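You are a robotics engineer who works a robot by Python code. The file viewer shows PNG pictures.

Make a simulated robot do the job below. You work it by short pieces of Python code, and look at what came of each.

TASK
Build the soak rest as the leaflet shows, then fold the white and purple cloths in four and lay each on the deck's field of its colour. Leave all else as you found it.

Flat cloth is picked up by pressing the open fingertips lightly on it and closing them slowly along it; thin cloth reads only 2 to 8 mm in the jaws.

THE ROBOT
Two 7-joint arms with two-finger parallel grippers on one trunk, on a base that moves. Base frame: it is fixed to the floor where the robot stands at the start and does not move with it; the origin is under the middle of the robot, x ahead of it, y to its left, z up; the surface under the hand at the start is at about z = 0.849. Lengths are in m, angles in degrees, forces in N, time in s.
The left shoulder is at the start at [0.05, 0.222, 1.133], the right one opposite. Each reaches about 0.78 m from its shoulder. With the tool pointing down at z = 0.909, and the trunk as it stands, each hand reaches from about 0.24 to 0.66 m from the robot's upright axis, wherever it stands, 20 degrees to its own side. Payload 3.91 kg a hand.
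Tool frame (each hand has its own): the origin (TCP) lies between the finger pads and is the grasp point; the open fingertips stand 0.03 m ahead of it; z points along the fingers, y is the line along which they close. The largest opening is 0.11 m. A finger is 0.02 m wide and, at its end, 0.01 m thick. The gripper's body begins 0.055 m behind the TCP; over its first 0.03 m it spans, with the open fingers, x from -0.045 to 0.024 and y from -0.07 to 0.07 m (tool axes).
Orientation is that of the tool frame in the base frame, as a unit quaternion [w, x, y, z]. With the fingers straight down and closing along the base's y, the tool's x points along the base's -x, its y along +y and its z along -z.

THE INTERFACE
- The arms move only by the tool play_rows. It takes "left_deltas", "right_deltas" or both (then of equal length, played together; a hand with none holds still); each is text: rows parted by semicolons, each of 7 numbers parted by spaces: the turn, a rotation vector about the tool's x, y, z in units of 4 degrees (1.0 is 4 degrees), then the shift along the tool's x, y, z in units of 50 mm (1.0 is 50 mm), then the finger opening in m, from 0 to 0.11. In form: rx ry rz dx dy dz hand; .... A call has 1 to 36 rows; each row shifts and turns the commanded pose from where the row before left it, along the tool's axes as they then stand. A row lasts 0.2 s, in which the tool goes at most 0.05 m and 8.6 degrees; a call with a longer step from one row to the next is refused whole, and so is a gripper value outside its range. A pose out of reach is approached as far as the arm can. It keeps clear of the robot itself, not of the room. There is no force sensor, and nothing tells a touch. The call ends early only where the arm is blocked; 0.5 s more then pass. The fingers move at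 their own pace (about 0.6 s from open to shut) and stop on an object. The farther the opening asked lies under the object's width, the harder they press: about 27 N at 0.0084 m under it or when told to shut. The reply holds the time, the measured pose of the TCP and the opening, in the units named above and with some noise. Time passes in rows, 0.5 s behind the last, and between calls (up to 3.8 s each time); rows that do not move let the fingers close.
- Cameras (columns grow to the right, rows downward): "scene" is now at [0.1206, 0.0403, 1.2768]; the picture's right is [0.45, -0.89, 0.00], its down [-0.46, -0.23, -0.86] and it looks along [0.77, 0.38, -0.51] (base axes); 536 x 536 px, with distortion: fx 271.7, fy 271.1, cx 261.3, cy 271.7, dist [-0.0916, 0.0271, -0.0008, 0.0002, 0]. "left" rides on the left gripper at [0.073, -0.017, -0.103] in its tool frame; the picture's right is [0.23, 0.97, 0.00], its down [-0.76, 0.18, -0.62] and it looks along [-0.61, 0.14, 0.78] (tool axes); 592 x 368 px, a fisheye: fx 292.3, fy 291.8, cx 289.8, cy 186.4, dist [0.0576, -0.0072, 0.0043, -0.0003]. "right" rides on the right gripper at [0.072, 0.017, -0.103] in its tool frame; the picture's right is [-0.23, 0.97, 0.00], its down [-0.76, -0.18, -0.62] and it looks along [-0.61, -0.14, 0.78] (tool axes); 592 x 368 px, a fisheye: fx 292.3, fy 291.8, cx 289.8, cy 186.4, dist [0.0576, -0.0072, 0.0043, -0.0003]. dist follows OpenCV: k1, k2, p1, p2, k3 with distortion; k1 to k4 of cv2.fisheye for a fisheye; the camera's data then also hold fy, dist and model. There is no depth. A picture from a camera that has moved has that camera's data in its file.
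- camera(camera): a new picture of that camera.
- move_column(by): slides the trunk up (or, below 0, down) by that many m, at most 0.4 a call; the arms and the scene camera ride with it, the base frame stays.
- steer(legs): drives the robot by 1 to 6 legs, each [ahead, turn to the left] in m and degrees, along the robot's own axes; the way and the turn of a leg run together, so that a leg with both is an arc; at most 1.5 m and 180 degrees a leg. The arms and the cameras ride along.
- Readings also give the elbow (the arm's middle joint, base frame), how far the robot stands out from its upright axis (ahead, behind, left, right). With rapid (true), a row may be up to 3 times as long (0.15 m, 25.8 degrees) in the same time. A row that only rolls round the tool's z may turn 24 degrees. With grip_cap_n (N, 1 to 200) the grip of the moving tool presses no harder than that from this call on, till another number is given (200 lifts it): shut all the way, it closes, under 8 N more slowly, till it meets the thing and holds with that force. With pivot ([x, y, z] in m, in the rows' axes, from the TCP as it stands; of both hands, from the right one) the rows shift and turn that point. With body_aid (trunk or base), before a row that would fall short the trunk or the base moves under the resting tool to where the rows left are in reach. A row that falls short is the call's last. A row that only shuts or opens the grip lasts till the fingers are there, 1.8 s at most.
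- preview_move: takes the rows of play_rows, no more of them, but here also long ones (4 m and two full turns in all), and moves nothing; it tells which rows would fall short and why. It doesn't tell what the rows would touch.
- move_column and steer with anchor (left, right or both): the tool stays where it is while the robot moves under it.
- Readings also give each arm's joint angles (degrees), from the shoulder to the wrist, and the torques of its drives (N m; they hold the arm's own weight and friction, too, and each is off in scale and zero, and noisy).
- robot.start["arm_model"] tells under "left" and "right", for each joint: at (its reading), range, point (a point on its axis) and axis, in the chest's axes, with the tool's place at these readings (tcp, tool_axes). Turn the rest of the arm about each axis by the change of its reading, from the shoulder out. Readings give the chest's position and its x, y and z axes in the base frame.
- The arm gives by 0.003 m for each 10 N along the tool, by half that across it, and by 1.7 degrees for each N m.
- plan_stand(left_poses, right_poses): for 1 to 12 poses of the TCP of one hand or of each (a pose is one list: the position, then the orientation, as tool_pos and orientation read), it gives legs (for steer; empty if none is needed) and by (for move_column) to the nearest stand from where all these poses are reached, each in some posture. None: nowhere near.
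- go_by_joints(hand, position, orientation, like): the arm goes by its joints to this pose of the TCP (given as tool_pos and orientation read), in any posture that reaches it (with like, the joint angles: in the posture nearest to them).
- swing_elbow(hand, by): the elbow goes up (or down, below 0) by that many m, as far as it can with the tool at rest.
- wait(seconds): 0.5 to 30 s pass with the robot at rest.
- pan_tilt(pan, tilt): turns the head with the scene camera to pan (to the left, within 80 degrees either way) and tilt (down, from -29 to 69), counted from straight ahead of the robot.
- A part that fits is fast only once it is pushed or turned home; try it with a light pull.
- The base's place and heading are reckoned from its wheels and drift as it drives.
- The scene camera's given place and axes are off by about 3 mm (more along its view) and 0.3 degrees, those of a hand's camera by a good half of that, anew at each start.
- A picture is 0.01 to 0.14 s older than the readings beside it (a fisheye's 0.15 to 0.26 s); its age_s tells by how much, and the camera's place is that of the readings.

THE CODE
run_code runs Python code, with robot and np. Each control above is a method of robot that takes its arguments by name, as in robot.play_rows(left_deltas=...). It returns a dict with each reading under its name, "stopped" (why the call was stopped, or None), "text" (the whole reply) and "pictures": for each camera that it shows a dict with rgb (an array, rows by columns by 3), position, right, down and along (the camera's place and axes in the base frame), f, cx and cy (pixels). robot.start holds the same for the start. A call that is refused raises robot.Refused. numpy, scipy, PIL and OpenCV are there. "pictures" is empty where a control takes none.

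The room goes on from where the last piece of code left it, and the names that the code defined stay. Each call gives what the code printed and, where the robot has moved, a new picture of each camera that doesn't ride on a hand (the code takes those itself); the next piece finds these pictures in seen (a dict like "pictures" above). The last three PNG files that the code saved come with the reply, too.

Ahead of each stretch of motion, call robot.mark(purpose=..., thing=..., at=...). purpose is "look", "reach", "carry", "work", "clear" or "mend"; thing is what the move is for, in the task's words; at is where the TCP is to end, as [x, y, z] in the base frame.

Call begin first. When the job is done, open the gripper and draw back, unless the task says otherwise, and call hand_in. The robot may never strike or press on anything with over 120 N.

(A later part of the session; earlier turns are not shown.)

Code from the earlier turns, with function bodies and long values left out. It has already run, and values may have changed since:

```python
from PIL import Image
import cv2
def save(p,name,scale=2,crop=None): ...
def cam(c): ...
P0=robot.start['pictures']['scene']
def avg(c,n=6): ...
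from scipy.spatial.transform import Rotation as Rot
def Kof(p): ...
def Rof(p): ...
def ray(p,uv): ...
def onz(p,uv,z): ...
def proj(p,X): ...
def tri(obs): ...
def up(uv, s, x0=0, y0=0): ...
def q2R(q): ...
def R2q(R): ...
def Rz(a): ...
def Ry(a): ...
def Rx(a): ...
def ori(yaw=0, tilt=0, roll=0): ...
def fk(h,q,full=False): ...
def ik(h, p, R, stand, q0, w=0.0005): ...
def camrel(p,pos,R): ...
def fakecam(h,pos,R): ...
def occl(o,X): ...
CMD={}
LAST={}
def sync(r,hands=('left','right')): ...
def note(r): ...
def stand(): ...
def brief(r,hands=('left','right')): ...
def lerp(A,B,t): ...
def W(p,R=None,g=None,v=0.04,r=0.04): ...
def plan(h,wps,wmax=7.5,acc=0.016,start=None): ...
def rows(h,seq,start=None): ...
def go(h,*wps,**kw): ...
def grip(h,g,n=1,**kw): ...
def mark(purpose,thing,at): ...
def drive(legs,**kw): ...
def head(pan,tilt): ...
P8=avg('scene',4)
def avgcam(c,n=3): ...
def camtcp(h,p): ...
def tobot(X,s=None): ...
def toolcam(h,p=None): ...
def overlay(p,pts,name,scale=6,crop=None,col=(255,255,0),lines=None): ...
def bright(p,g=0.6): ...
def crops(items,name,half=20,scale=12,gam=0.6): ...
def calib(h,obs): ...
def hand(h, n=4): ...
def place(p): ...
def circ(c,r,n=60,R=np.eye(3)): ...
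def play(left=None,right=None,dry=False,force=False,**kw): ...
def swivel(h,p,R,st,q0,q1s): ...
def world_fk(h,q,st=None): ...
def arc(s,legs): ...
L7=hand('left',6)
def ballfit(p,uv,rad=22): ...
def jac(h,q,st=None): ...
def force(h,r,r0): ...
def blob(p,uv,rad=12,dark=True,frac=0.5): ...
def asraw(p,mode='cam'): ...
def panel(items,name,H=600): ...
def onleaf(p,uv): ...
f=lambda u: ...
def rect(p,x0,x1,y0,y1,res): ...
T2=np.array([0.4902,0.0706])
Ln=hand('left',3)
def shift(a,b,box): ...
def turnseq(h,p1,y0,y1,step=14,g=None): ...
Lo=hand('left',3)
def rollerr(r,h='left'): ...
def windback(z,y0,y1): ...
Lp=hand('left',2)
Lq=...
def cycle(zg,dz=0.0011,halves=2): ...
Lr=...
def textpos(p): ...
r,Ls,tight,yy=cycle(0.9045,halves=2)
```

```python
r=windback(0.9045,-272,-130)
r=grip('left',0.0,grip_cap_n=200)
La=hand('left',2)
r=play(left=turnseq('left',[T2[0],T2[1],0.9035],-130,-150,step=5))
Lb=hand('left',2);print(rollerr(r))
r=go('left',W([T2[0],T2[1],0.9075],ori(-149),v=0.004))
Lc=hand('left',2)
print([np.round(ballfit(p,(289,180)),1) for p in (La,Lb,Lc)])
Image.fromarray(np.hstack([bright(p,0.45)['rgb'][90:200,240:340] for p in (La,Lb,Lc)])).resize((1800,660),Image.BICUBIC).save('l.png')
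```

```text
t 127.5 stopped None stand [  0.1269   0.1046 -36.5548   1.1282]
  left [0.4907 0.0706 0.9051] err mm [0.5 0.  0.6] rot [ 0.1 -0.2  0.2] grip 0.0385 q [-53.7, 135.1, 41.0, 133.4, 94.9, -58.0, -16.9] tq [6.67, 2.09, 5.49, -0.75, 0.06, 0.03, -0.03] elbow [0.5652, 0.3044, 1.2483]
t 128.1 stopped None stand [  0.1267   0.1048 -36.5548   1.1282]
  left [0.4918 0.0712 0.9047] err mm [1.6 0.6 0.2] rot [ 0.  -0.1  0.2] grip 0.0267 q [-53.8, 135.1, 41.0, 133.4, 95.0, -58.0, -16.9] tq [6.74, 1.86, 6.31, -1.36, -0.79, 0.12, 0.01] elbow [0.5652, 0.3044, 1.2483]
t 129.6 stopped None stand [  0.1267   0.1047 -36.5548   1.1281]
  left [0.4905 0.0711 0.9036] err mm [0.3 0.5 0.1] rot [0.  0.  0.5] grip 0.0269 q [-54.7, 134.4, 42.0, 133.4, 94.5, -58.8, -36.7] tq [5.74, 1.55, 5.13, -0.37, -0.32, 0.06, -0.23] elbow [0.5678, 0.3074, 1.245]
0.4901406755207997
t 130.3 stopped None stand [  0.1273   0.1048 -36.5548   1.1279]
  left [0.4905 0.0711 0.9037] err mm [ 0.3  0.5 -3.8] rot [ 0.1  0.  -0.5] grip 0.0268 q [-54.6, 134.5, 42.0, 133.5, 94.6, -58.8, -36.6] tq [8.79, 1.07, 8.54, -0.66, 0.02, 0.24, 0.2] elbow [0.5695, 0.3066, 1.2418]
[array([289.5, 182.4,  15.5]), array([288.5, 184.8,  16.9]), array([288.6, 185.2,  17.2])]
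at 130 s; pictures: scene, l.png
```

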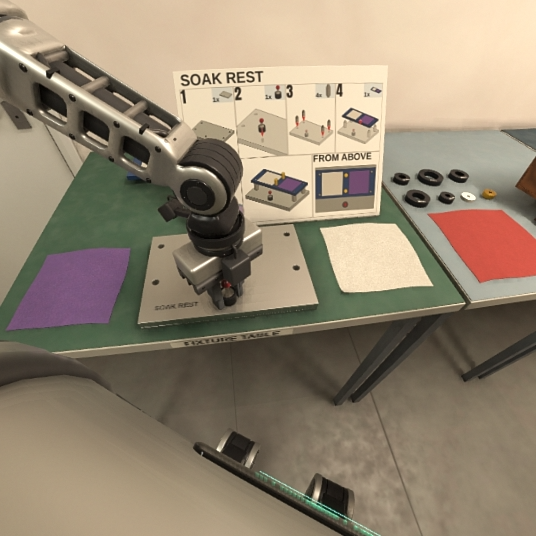

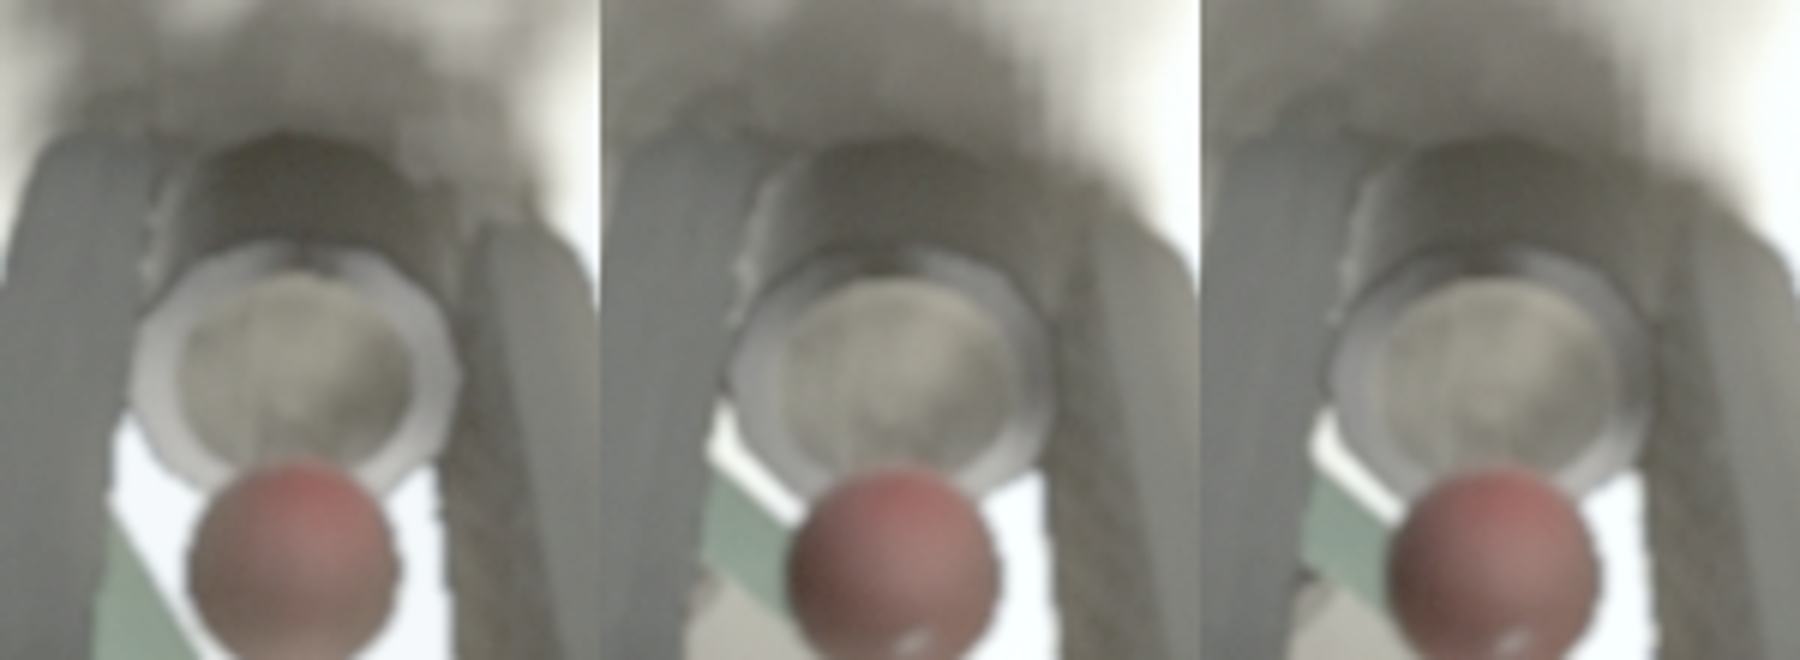

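```python
mark('clear','stylus with the red ball',[0.50,0.13,1.02])
p=CMD['left'][0]
r=go('left',W([T2[0],T2[1],0.9045],None,0.045,v=0.002,r=0),W([T2[0],T2[1],0.975],None,0.05,r=0.02),W([0.51,0.14,1.03],ori(-100),0.05))
print('handle',tri([(P0,up((683,537),3)),(P8,up((452,397),3))]),tri([(P0,up((765,540),3)),(P8,up((562,392),3))]))
SS=(0.765,0.70,-160,1.13)
for n,p,yaw,t in [('post1',[1.08,0.135,0.92],-80,20),('post4',[1.075,0.0,0.92],-80,20),('pin2',[1.07,-0.09,0.91],-80,25),('FL',[0.553,0.19,0.92],-110,20),('BL',[0.643,0.184,0.92],-110,20),('FR',[0.536,-0.06,0.92],-110,20),('BR',[0.626,-0.066,0.92],-110,20)]:
    q,e1,e2,pts=ik('left',p,ori(yaw,t),SS,[0,120,0,70,0,-60,0]);print(n,np.round(q),round(e1,4),round(e2,1),pts[3],pts[5])
P14=avg('scene',4);save(P14,'s.png',8,(130,215,330,335))
```

```text
t 133.3 stopped None stand [  0.1269   0.1046 -36.5548   1.1281]
  left [0.5113 0.1404 1.0306] err mm [1.3 0.4 0.6] rot [-0.4 -0.  -0.2] grip 0.0502 q [-23.2, 113.8, 39.1, 135.9, 114.9, -83.3, -6.4] tq [4.61, 4.83, 5.59, -2.28, 0.02, -0.05, -0.06] elbow [0.5117, 0.4266, 1.2429]
handle (array([1.1304, 0.7105, 1.0275]), [array([0., 0.]), array([-0., -0.])]) (array([1.1912, 0.6096, 1.0216]), [array([-0.1, -0.2]), array([0.1, 0.2])])
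post1 [  33.  145. -119.  103.  162.  -16.  -19.] 0.0092 2.7 [0.9841 0.3464 1.3212] [1.0614 0.1865 1.0935]
post4 [  79.  138. -101.   74.   98.  -56.   16.] 0.0 0.0 [1.06   0.3443 1.1677] [1.0636 0.064  1.0985]
pin2 [  95.  121. -101.   47.   90.  -58.    6.] 0.0 0.0 [1.0137 0.2729 1.1145] [ 1.056  -0.0109  1.0822]
FL [-27. 106.  12. 123.  73. -70.  95.] 0.0 0.0 [0.8386 0.1871 1.1979] [0.5751 0.2511 1.0985]
BL [ -19.   51.   34.  134.   47. -113.   60.] 0.0 0.0 [0.9144 0.2654 0.9541] [0.6651 0.2451 1.0985]
FR [-59. 115.  30.  59. 106. -54.  39.] 0.0 0.0 [0.7661 0.1821 1.1845] [0.5582 0.0011 1.0985]
BR [ 16.  69.   9.  70.  52. -87.  27.] 0.0 0.0 [0.8446 0.1965 1.0332] [ 0.6482 -0.0049  1.0985]
at 133 s; pictures: scene, s.png
```

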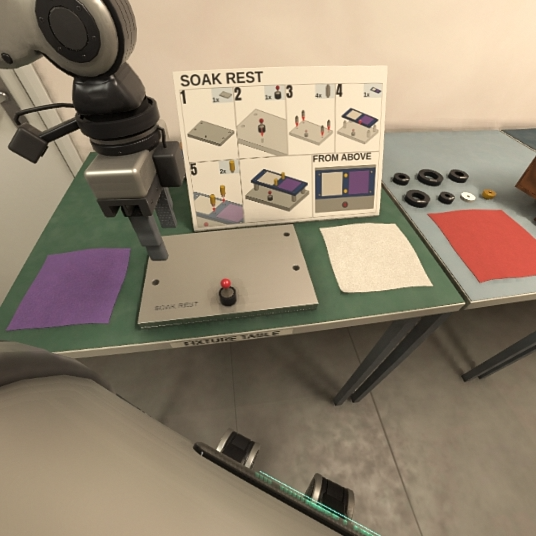

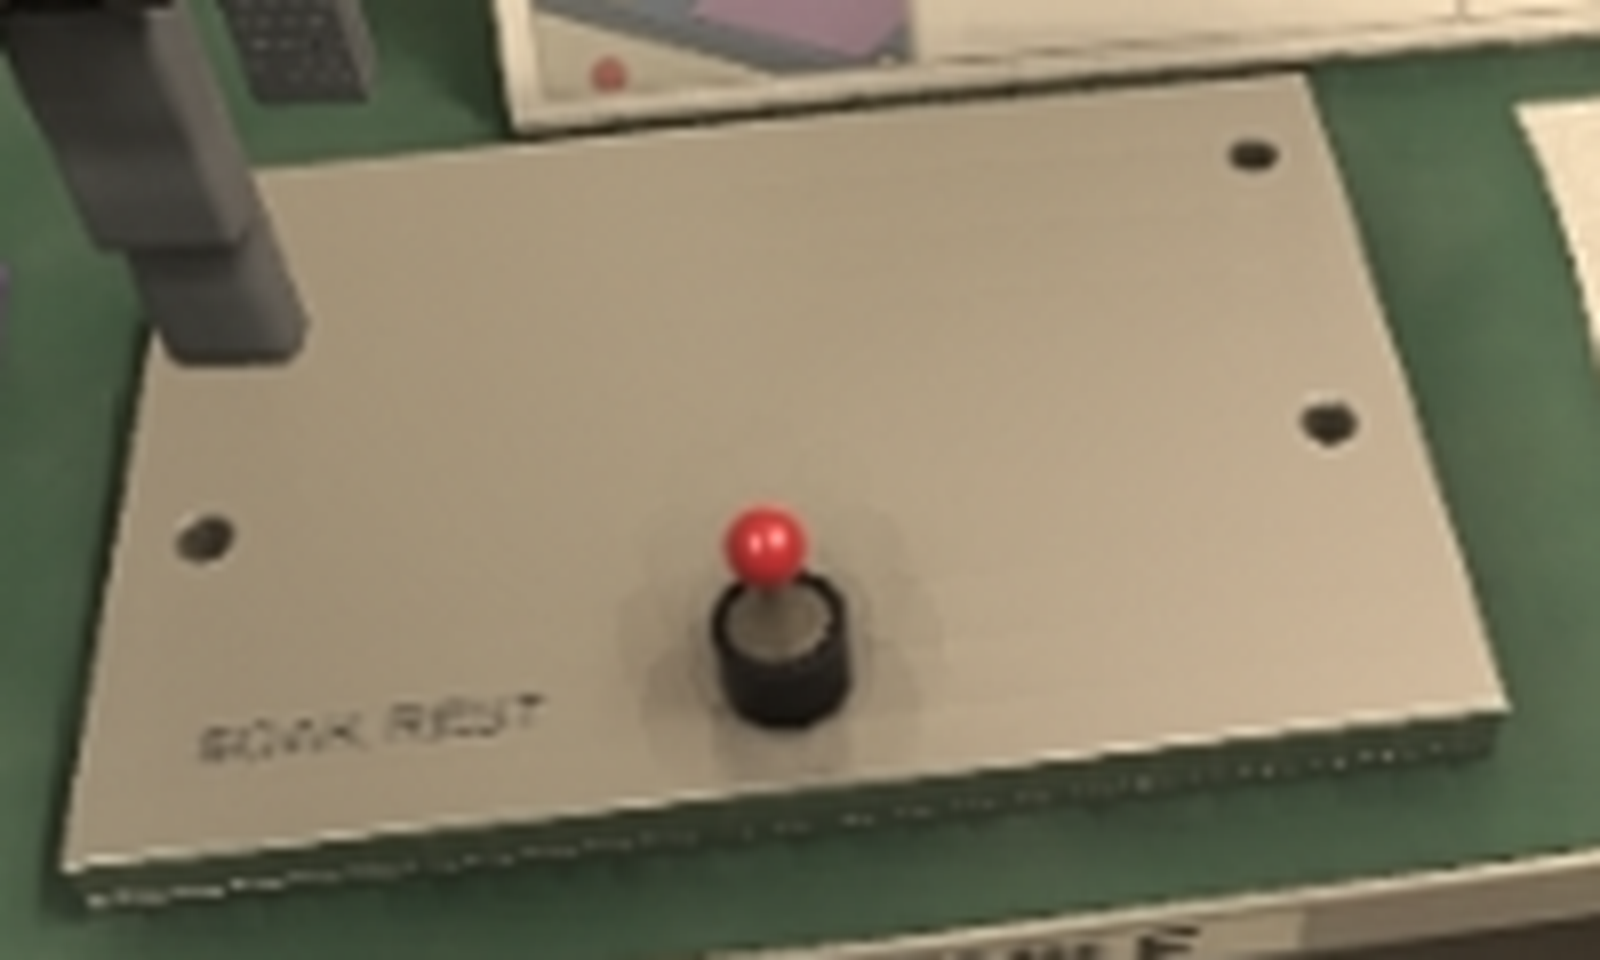

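```python
def T3(*ob):
    X,e=tri([(p,up(u,3)) for p,u in ob]);print(tobot(X),e)
print('left thigh cover');T3((Ln,(258,315)),(Lo,(1280,565)));T3((Ln,(308,437)),(Lo,(1383,497)));T3((Ln,(452,227)),(Lo,(1174,400)));T3((Ln,(477,315)),(Lo,(1272,335)))
print('right thigh cover');T3((L7,(133,268)),(Lo,(1660,320)));T3((L7,(117,362)),(Lo,(1745,265)));T3((L7,(300,260)),(Lo,(1523,165)))
print('hip plate');T3((Ln,(222,258)),(Lo,(1238,562)));T3((Ln,(335,443)),(Lo,(1395,465)));T3((L7,(133,163)),(Lo,(1620,318)))
print('hip drum');T3((Ln,(105,403)),(Lo,(1360,700)));T3((Ln,(148,500)),(Lo,(1455,645)))
print('wheel');T3((L7,(385,90)),(Ln,(550,372)));T3((L7,(318,100)),(Ln,(503,390)))
print('trunk corner');T3((Ln,(0,545)),(Lo,(1465,800)))
panel([(Ln,(0,40,230,330),0.7),(Lo,(362,0,592,368),0.7)],'z.png',1000)
```

```text
left thigh cover
[0.0548 0.1595 0.7064] [array([ 0.9, -0.7]), array([0.8, 0.7])]
[0.0618 0.1018 0.7126] [array([ 1. , -0.9]), array([1. , 0.9])]
[0.1135 0.1604 0.6243] [array([ 0.1, -0.1]), array([0.1, 0.1])]
[0.0937 0.0988 0.5907] [array([-1.6,  1.3]), array([-1.7, -1.1])]
right thigh cover
[ 0.0448 -0.0634  0.6995] [array([-1. ,  0.8]), array([-1.3, -0.3])]
[ 0.059  -0.107   0.7178] [array([-0.8,  0.7]), array([-1.1, -0.3])]
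[ 0.0992 -0.066   0.6085] [array([-0.6,  0.4]), array([-0.7, -0.1])]
hip plate
[0.0207 0.1793 0.6653] [array([ 5.7, -3.4]), array([3.8, 4.3])]
[0.0612 0.0882 0.6973] [array([ 0.3, -0.3]), array([0.4, 0.3])]
[-0.0663 -0.1137  0.5644] [array([-3.3,  2.8]), array([-4.2, -0.6])]
hip drum
[0.0173 0.1582 0.7704] [array([ 1.2, -1.1]), array([0.9, 1. ])]
[0.0052 0.1078 0.7631] [array([ 1.2, -1.2]), array([1.1, 1.2])]
wheel
[-0.0656 -0.1508  0.1394] [array([-0. ,  0.3]), array([-0.2, -0.3])]
[-0.1332 -0.1877  0.1366] [array([ 2.3, -3.9]), array([0.5, 4.1])]
trunk corner
[-0.0028  0.1376  0.8306] [array([ 1.9, -1.9]), array([1.4, 1.9])]
at 133 s; pictures: z.png
```

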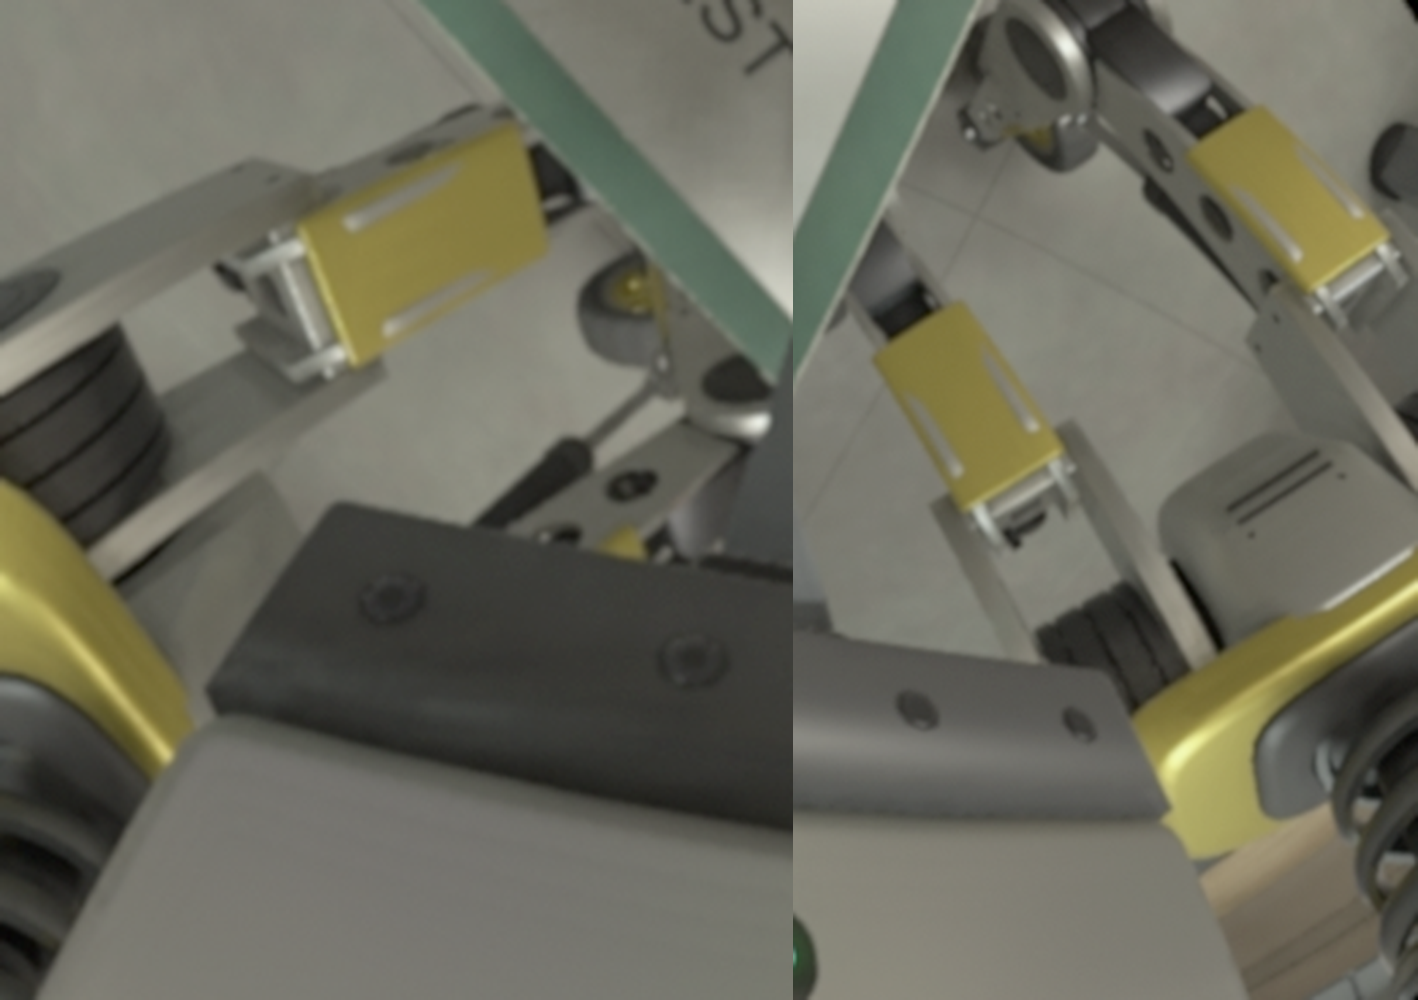

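```python
legs=[[0,-60],[-0.346,0],[-0.458,-87.4]]
print(arc(stand(),legs))
mark('reach','posts',[0.61,0.34,1.12])
r=note(robot.move_column(by=0.085));sync(r)
r=drive(legs)
print(r['text'].split('\n')[-6:])
head(75,45)
P15=avg('scene',4);save(P15,'s.png',3)
```

```text
(np.float64(0.4853875560125399), np.float64(0.7135949948880527), np.float64(-183.95477403599284), 1.1281)
t 146.0 stopped stopped in leg 3: the robot was blocked (the scanner: something stands in the base's way); the commanded pose is now the measured one stand [   0.2616    0.6472 -139.006     1.213 ]
  left [0.2107 0.2642 1.1136] err mm [0. 0. 0.] rot [0. 0. 0.] grip 0.0502 q [-24.4, 113.7, 40.3, 135.9, 114.6, -83.8, -5.7] tq [4.28, 5.12, 5.83, -2.16, 0.0, 0.01, -0.01] elbow [0.4922, 0.1995, 1.3269]
  right [-0.2506  0.6562  1.0895] err mm [0. 0. 0.] rot [0. 0. 0.] grip 0.1099 q [86.0, 74.4, -72.4, 113.2, -85.5, 103.0, -140.8] tq [6.53, 0.42, 4.15, -0.35, 0.02, -0.03, 0.04] elbow [-0.1839, 0.9328, 1.2123]
['robot x, y, heading: [0.2583, 0.6481, -139.0]', 'stands out: [0.427, 0.293, 0.559, 0.569]', 'chest position: [0.2616, 0.6472, 1.213]', 'chest axes: [[-0.7548, -0.656, 0.0], [0.656, -0.7548, 0.0], [0.0, 0.0, 1.0]]', 'head pan, tilt: [25.0, 50.0]', "stopped in leg 3: the robot was blocked (the scanner: something stands in the base's way); the commanded pose is now the measured one"]
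at 148 s; pictures: scene, s.png
```

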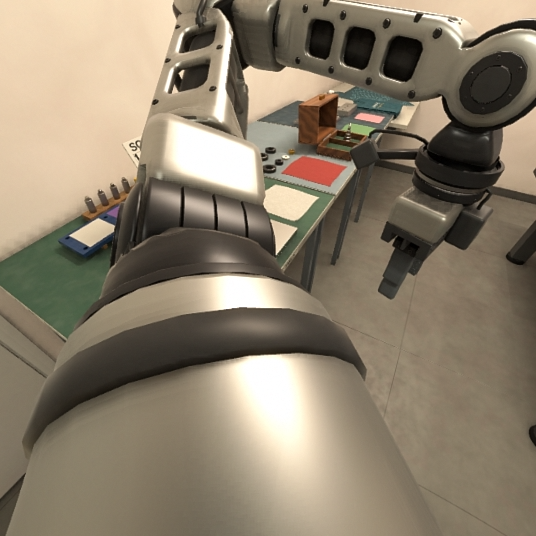

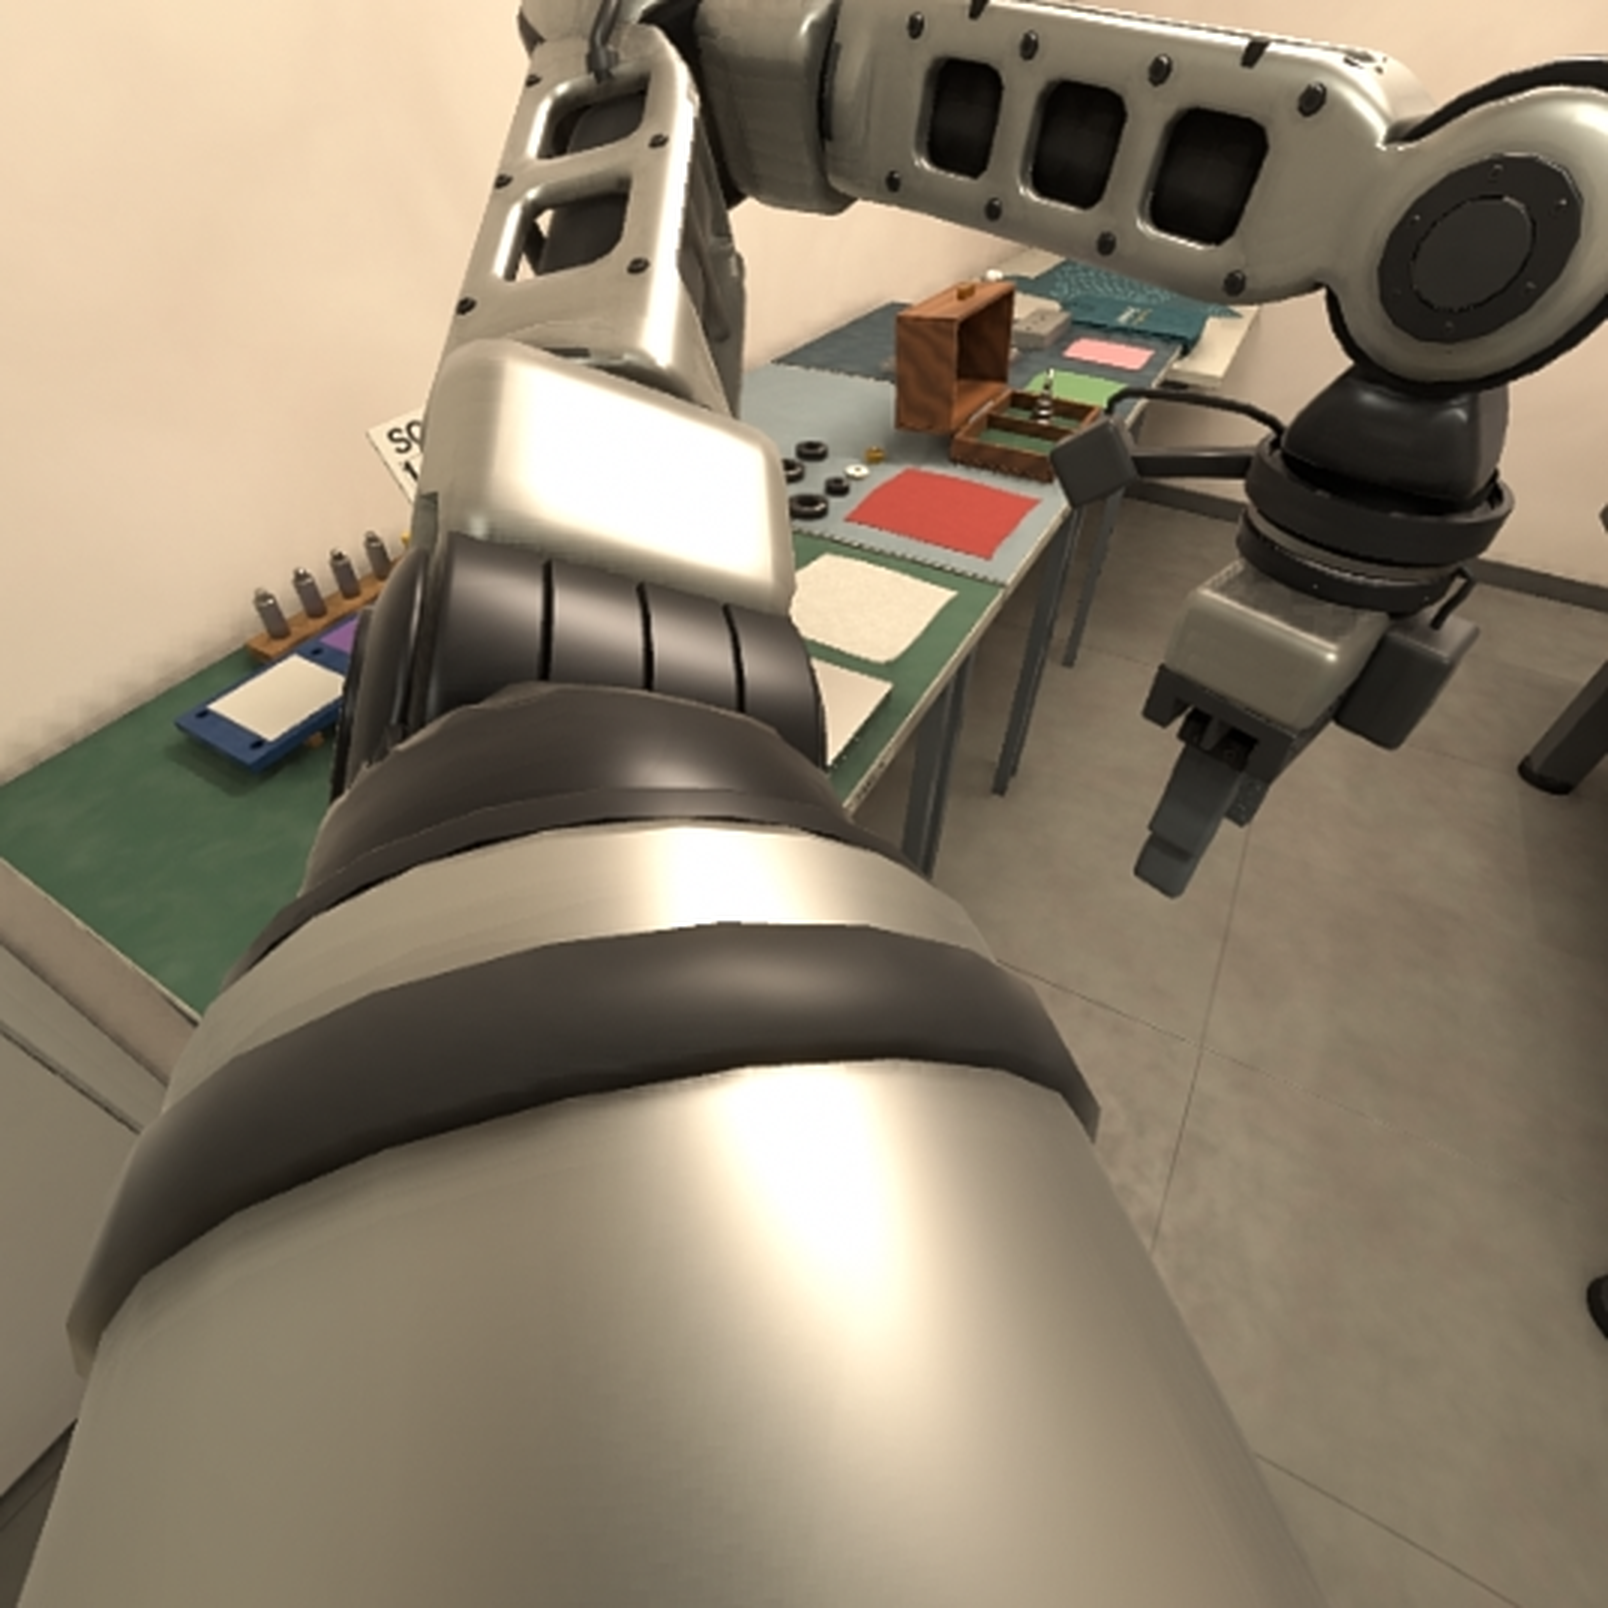

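```python
mark('reach','posts',[0.59,0.35,1.12])
r=note(robot.swing_elbow(hand='left',by=0.1));brief(r,['left']);print(tobot(r['left_elbow']),r['stands out'])
legs=[[0,11],[-0.352,-56],[-0.19,0]]
print(arc(stand(),legs))
r=drive(legs)
print(r['stands out'])
Lt=hand('left',3);save(bright(Lt,0.8),'l.png',2.5)
```

```text
t 149.0 stopped None stand [   0.2618    0.647  -139.0022    1.2126]
  left [0.2108 0.2639 1.1137] err mm [ 0.1 -0.3  0.1] rot [ 0.1  0.1 -0. ] grip 0.0502 q [-5.0, 136.3, 12.7, 135.8, 128.4, -61.8, -19.8] tq [3.68, 3.87, 4.85, -3.29, -0.13, -0.04, 0.03] elbow [0.4715, 0.2705, 1.4284]
[0.0887 0.4217 1.4284] [0.427, 0.293, 0.497, 0.569]
(np.float64(0.7602624173146809), np.float64(0.7712674603431315), np.float64(-184.0021924981508), 1.2126)
t 154.1 stopped None stand [  0.7569   0.7743 176.8129   1.2136]
  left [0.4537 0.5342 1.1158] err mm [0. 0. 0.] rot [0. 0. 0.] grip 0.0502 q [-5.0, 136.2, 12.8, 135.8, 128.4, -62.0, -19.7] tq [3.91, 4.61, 4.46, -3.16, -0.04, 0.02, -0.01] elbow [0.6444, 0.3566, 1.4297]
  right [0.3963 1.1367 1.0903] err mm [0. 0. 0.] rot [0. 0. 0.] grip 0.1099 q [85.9, 74.4, -72.3, 113.1, -85.5, 103.1, -140.8] tq [6.64, 0.37, 4.1, -0.29, 0.05, -0.05, 0.05] elbow [0.6343, 1.2854, 1.2128]
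[0.426, 0.293, 0.497, 0.569]
at 154 s; pictures: scene, l.png
```

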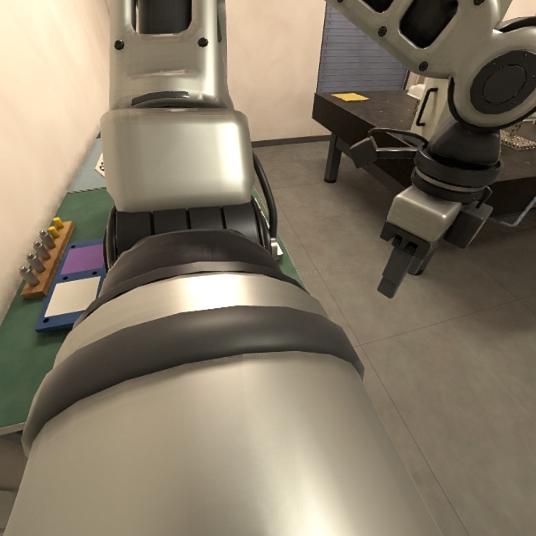

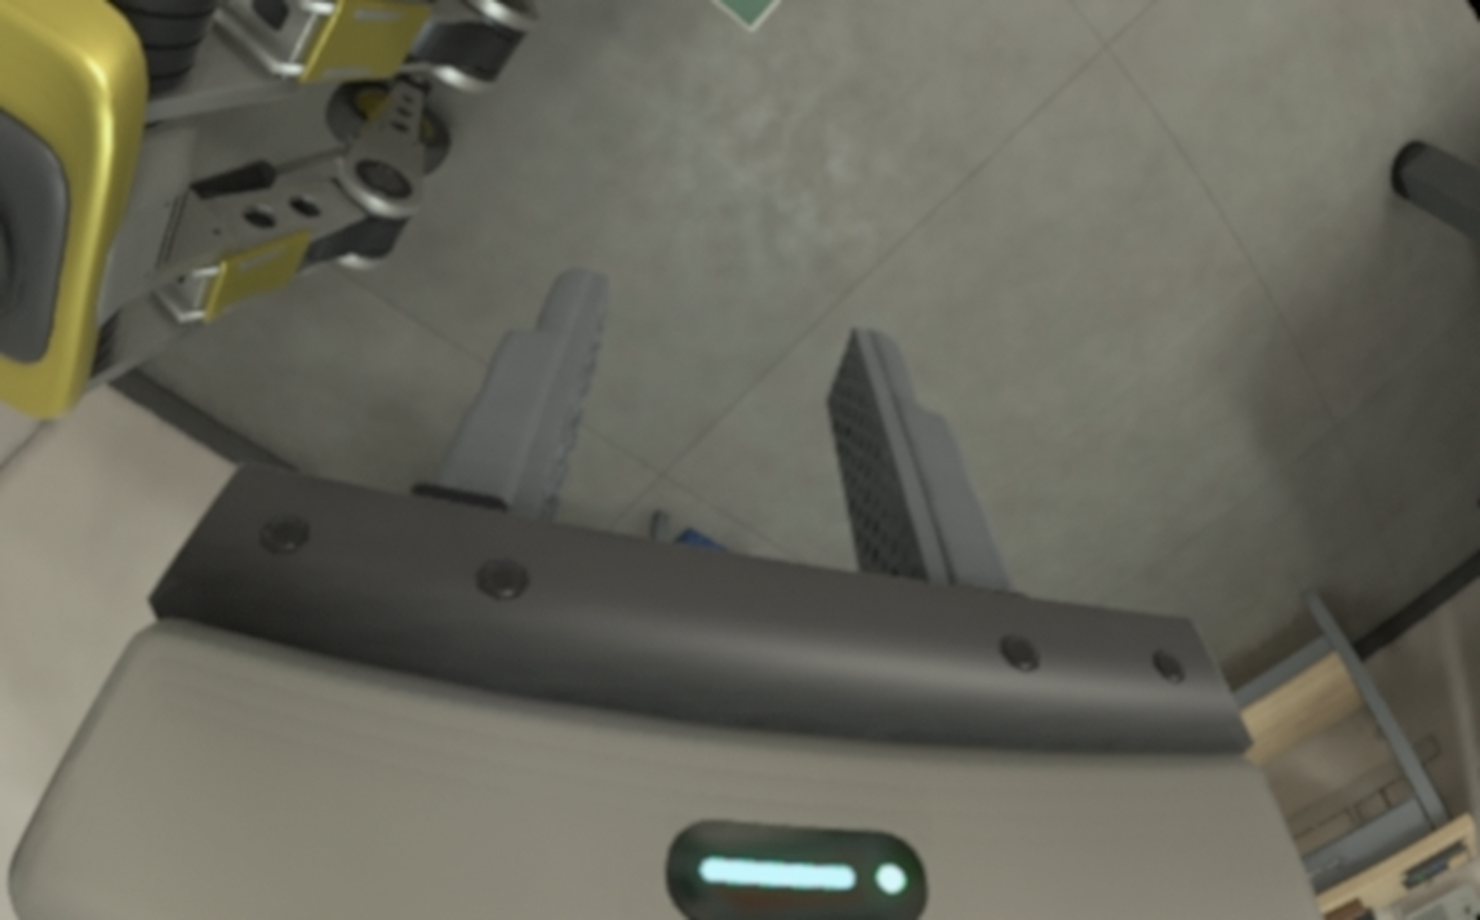

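```python
P16=avg('scene',4)
print('table FL',onz(Lt,up((751,31),2.5),0.849),' was (0.470,0.489)')
save(P16,'s.png',6,(0,180,150,440))
print('deck BL',onz(P16,(37,328),0.877),'was (1.046,0.274)','edge',onz(P16,(10,428),0.849))
```

```text
table FL [0.4677 0.4932 0.849 ]  was (0.470,0.489)
deck BL [1.0425 0.277  0.877 ] was (1.046,0.274) edge [1.0596 0.4614 0.849 ]
at 154 s; pictures: s.png
```

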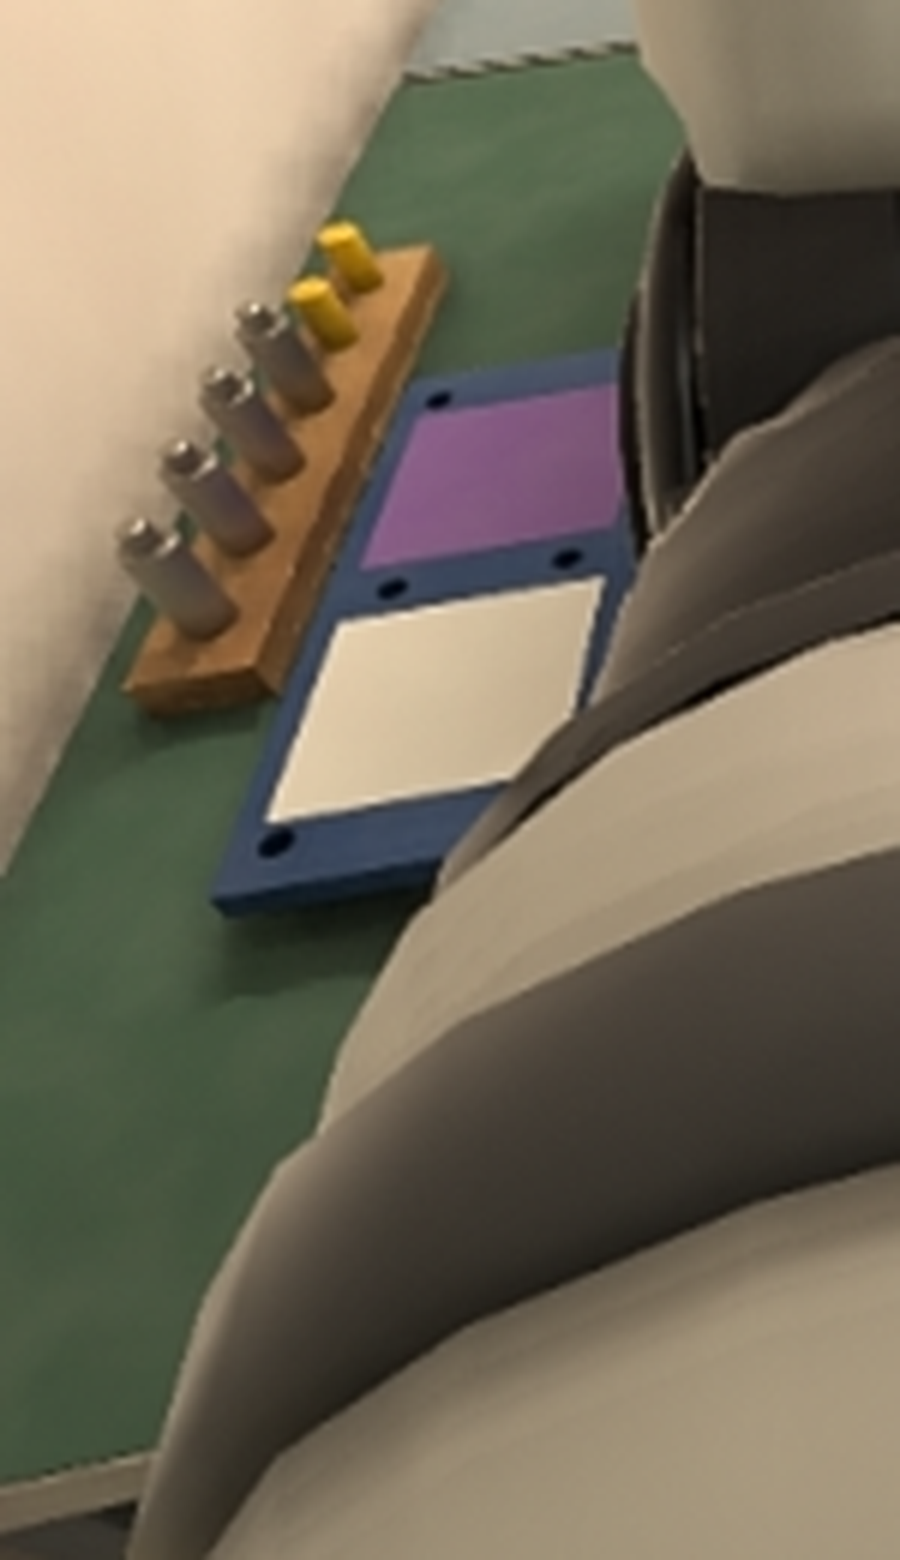

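```python
legs=[[0,67.2],[0.066,0],[0,-34]]
print(arc(stand(),legs))
mark('reach','posts',[0.60,0.37,1.12])
r=drive(legs)
head(62,45)
P17=avg('scene',4);save(P17,'s.png',3)
```

```text
(np.float64(0.7279808198467026), np.float64(0.7149731003737669), np.float64(210.01286036679778), 1.2136)
t 159.9 stopped None stand [   0.726     0.7153 -151.0205    1.2129]
  left [0.5988 0.35   1.1146] err mm [0. 0. 0.] rot [0. 0. 0.] grip 0.0502 q [-5.1, 136.2, 12.9, 135.8, 128.4, -62.0, -19.7] tq [4.08, 3.82, 4.47, -3.22, 0.0, 0.01, -0.01] elbow [0.8534, 0.2997, 1.4291]
  right [0.2287 0.8309 1.0893] err mm [0. 0. 0.] rot [0. 0. 0.] grip 0.1099 q [85.8, 74.4, -72.2, 113.2, -85.5, 103.1, -140.8] tq [6.59, 0.8, 4.12, -0.51, 0.06, 0.03, 0.03] elbow [0.3503, 1.0847, 1.2151]
at 161 s; pictures: scene, s.png
```

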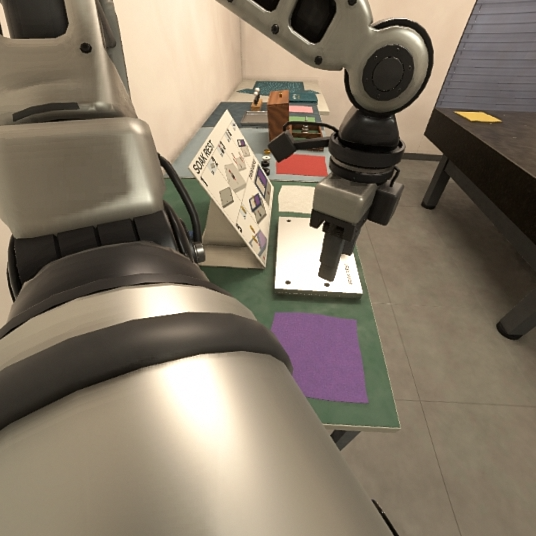

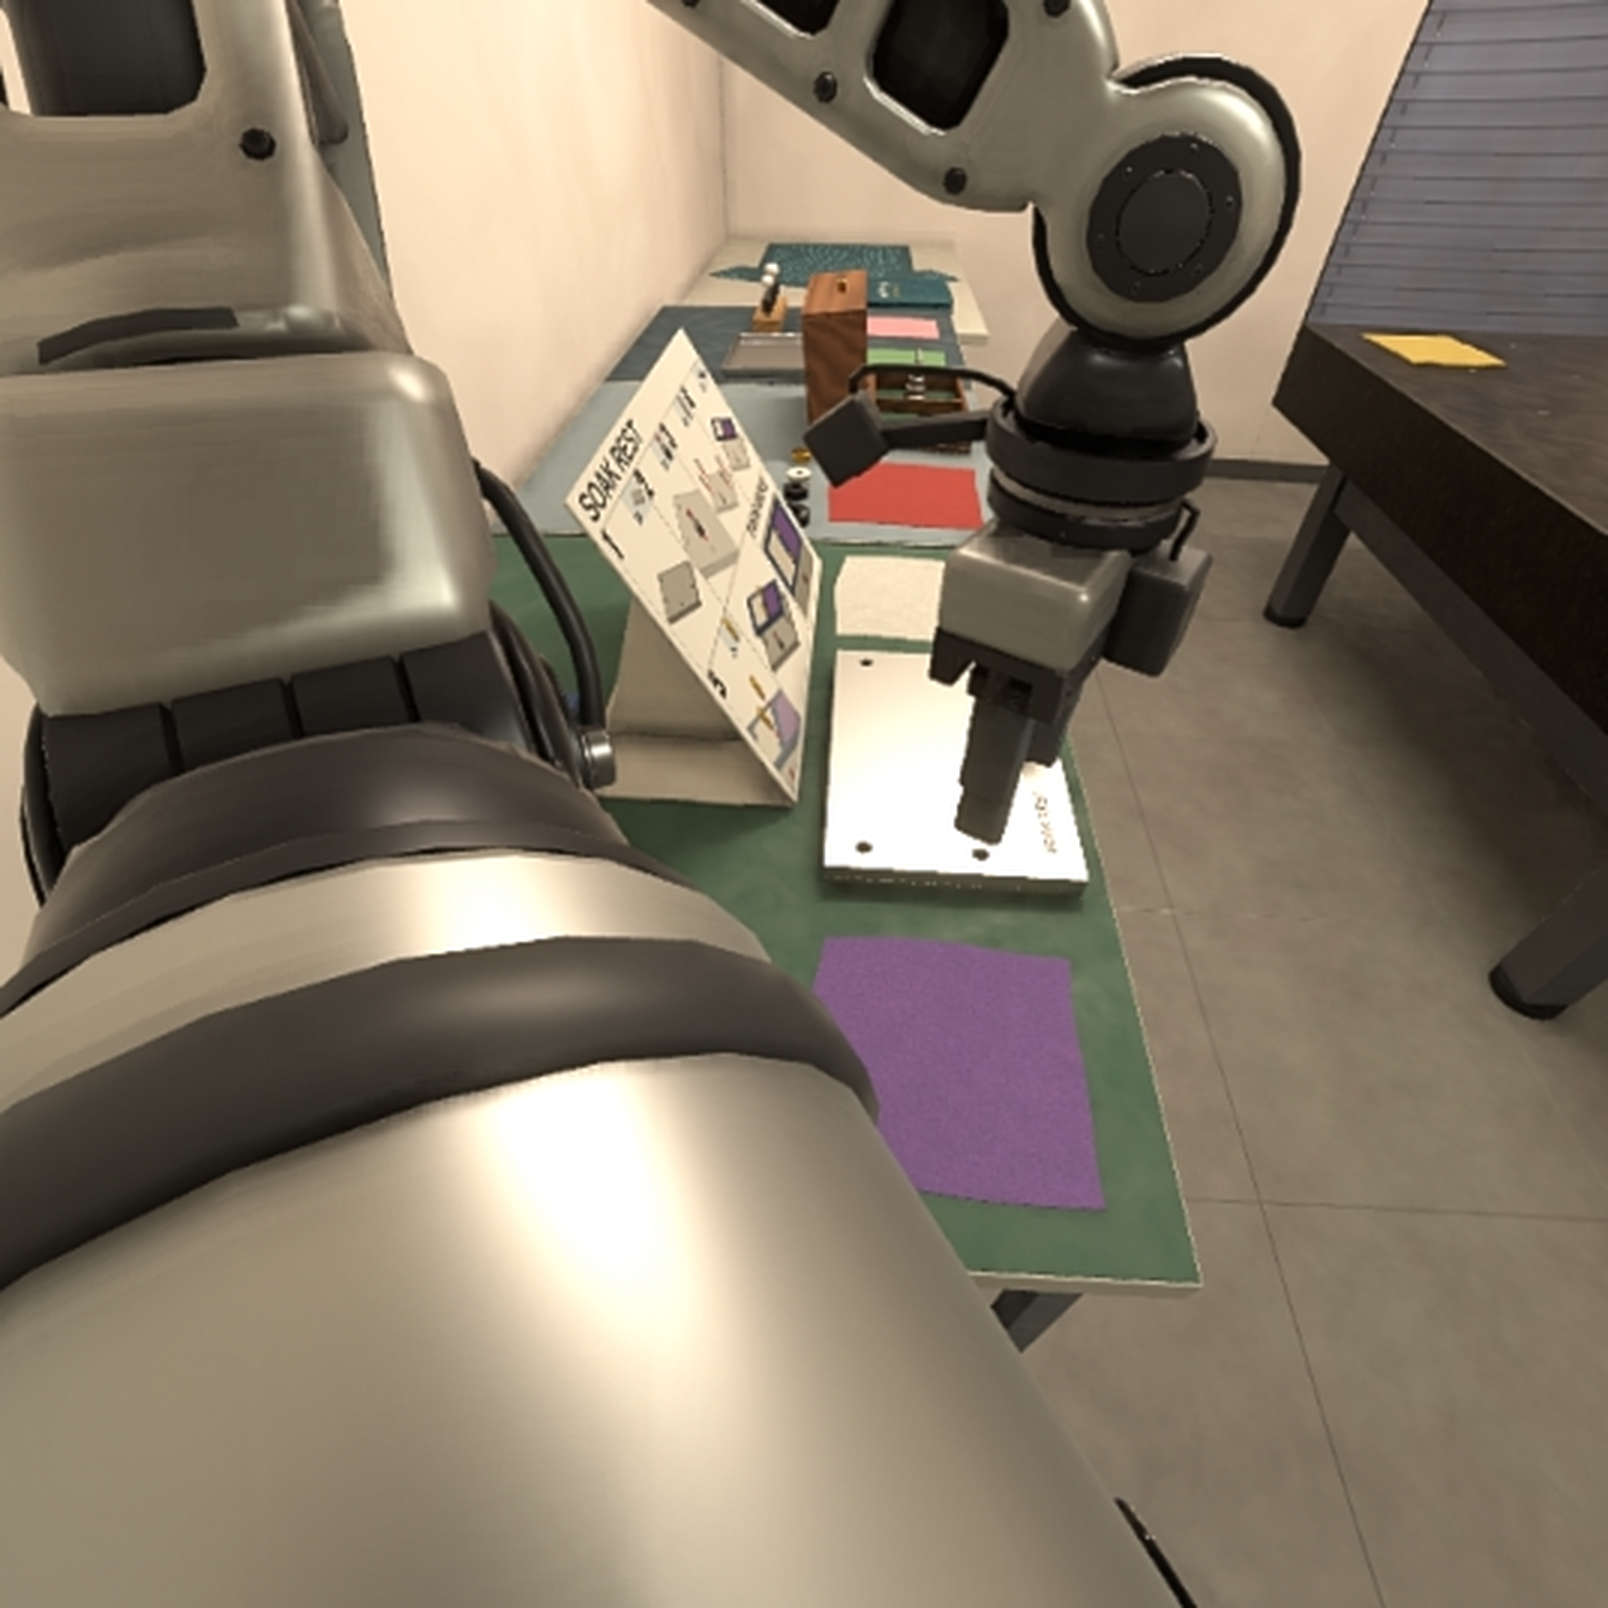

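```python
f6=lambda u:up(u,6,0,180)
for a,b in zip([(137,532),(180,452),(222,380),(255,315)],[(260,593),(300,573),(337,554),(372,536)]): print('top',tri([(P16,f6(a)),(P15,up(b,3))]))
for a,b in zip([(207,615),(245,533),(278,458),(307,393)],[(279,631),(315,610),(351,591),(384,571)]): print('bot',tri([(P16,f6(a)),(P15,up(b,3))]))
for a in [(207,615),(245,533),(278,458),(307,393),(338,333),(364,275)]: print(onz(P16,f6(a),0.869))
print('deck hole',tri([(P16,f6((275,843))),(P15,up((202,714),3))]))
for u in [(980,854),(863,847),(866,662)]: print(onz(P17,blob(P17,up(u,3),5)[0],0.8695))
print('leaf top',tri([(P17,up((565,503),3)),(P15,up((366,431),3))]),'corner',onz(P17,up((1199,1283),3),0.849))
print('wall',onz(P16,f6((0,880)),0.849),onz(P16,f6((400,80)),0.849))
print(world_fk('left',LAST['left_joint angles'])[2][1])
```

```text
top (array([1.0879, 0.1211, 0.921 ]), [array([-0.2, -0.4]), array([0. , 0.3])])
top (array([1.0858, 0.0709, 0.9196]), [array([-0.2, -0.3]), array([0. , 0.3])])
top (array([1.0813, 0.0228, 0.9197]), [array([-0.2, -0.4]), array([0. , 0.3])])
top (array([ 1.0805, -0.0281,  0.9183]), [array([-0.2, -0.4]), array([0. , 0.4])])
bot (array([1.0886, 0.1201, 0.8733]), [array([-0.3, -0.5]), array([0. , 0.4])])
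bot (array([1.0834, 0.0737, 0.8753]), [array([-0.2, -0.4]), array([0. , 0.4])])
bot (array([1.0813, 0.0233, 0.8741]), [array([-0.1, -0.1]), array([0. , 0.1])])
bot (array([ 1.0804, -0.0272,  0.8735]), [array([-0.3, -0.5]), array([0. , 0.4])])
[1.0911 0.1169 0.869 ]
[1.0877 0.0671 0.869 ]
[1.0852 0.0165 0.869 ]
[ 1.0828 -0.0316  0.869 ]
[ 1.0784 -0.0793  0.869 ]
[ 1.076  -0.1304  0.869 ]
deck hole (array([1.031 , 0.2576, 0.8758]), [array([-0.3, -0.4]), array([-0. ,  0.4])])
[0.5477 0.1883 0.8695]
[0.6382 0.1822 0.8695]
[ 0.6224 -0.0708  0.8695]
leaf top (array([0.841 , 0.1146, 1.1172]), [array([-0.1, -0.4]), array([0. , 0.4])]) corner [0.465  0.4912 0.849 ]
wall [1.1502 0.2204 0.849 ] [ 1.1169 -0.4     0.849 ]
[0.7897 0.4966 1.2129]
at 161 s; pictures: none, as the robot has not moved
```

```python
TILT=24
POSTS=[np.array([1.0878,0.1205]),np.array([1.0852,0.071]),np.array([1.0826,0.0215]),np.array([1.080,-0.028])]
def tcpfor(G,R,d=0.018): return np.array(G)-d*R[:,2]
Rp=ori(-55,TILT)
def simq(h,seq,q0=None,st=None):
    st=st or stand();q=np.array(q0 if q0 is not None else LAST[h+'_joint angles'],float);out=[]
    for p,R,g in seq:
        q,e1,e2,pts=ik(h,p,R,st,q,w=0.002);out.append((q,e1,e2,pts))
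    return out
G=np.r_[POSTS[0],0.897];pre=tcpfor(G,Rp)-0.055*Rp[:,2]
seq=plan('left',[W([0.74,0.27,1.02],ori(-150,0),0.05,r=0.08),W([0.92,0.25,1.0],ori(-95,10),0.05,r=0.08),W(pre,Rp,0.05)],wmax=8.2)
play(left=seq,dry=True)
for o,s in zip(simq('left',seq)[::3],seq[::3]): print(s[0],np.round(o[0]),round(o[1],4),o[3][3])
```

```text
23 rows; every row is in reach
[0.604  0.3471 1.1111] [ -4. 136.  11. 137. 128. -62. -18.] 0.0 [0.8598 0.3012 1.4272]
[0.6507 0.3206 1.0798] [  6. 136. -10. 141. 122. -55.  -5.] 0.0 [0.8935 0.3157 1.4262]
[0.7034 0.2907 1.0445] [ 12. 138. -33. 142. 115. -47.   7.] 0.0024 [0.9148 0.3282 1.4251]
[0.7649 0.2683 1.0185] [ 17. 142. -55. 142. 110. -37.  17.] 0.002 [0.9313 0.3509 1.4314]
[0.8411 0.2588 1.0088] [ 50. 145. -83. 142.  93. -50.  31.] 0.0007 [1.0356 0.4189 1.363 ]
[0.9198 0.2425 0.9984] [  7. 145. -92. 134. 162.  -3. -19.] 0.0207 [0.9071 0.3477 1.4432]
[1.0041 0.1914 0.9798] [  14.  142. -102.  122.  162.   -1.   -4.] 0.0 [0.9365 0.3486 1.4264]
[1.0654 0.1485 0.965 ] [  14.  133. -106.  108.  162.    0.   11.] 0.0 [0.9468 0.3205 1.3955]
at 161 s; pictures: scene
```

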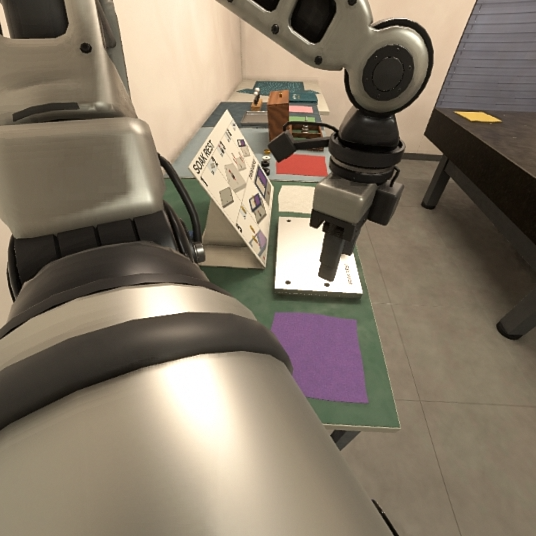

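```python
seq=plan('left',[W([0.64,0.25,1.02],ori(-140,0),0.05,r=0.06),W([0.76,0.215,0.985],ori(-98,0),0.05,r=0.05),W([0.90,0.21,0.985],ori(-85,0),0.05,r=0.05),W([1.0,0.17,0.99],ori(-65,12),0.05)],wmax=8.2)
for o,s in zip(simq('left',seq)[::3],seq[::3]): print(s[0],np.round(o[0]),round(o[1],4),o[3][3])
mark('reach','post 1',tcpfor(G,Rp))
r=play(left=seq)
A1=hand('left',4);save(bright(A1,0.8),'l.png',3)
```

```text
[0.6002 0.3467 1.1114] [ -5. 136.  11. 136. 128. -61. -18.] 0.0 [0.8556 0.301  1.4283]
[0.6122 0.3174 1.0838] [ -5. 138.   0. 135. 125. -55.  -3.] 0.0 [0.8536 0.3041 1.4317]
[0.6258 0.2846 1.0527] [ -8. 140. -10. 133. 123. -46.  14.] 0.0 [0.8401 0.3041 1.4352]
[0.6445 0.2529 1.0226] [-12. 142. -19. 130. 124. -37.  29.] 0.0 [0.8233 0.2997 1.4345]
[0.706  0.2308 1.0008] [ -9. 143. -36. 131. 126. -29.  39.] 0.0 [0.8353 0.3059 1.4377]
[0.7976 0.2138 0.9851] [ -1. 141. -59. 130. 130. -23.  39.] 0.0 [0.8739 0.3154 1.4344]
[0.9156 0.2021 0.986 ] [ 16. 142. -86. 123. 133. -25.  27.] 0.0 [0.9371 0.3502 1.427 ]
[0.9934 0.1726 0.9897] [ 19. 142. -97. 115. 136. -18.  29.] 0.0 [0.9532 0.3581 1.4205]
t 165.9 stopped None stand [   0.7262    0.7153 -151.0411    1.2132]
  left [0.9982 0.1712 0.99  ] err mm [-1.8  1.2  0. ] rot [-0.   0.3 -0.2] grip 0.0502 q [24.6, 141.8, -98.4, 114.3, 127.0, -20.4, 36.2] tq [-1.81, 9.33, 2.83, -2.48, -0.19, 0.2, 0.04] elbow [0.9688, 0.366, 1.4151]
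at 166 s; pictures: scene, l.png
```

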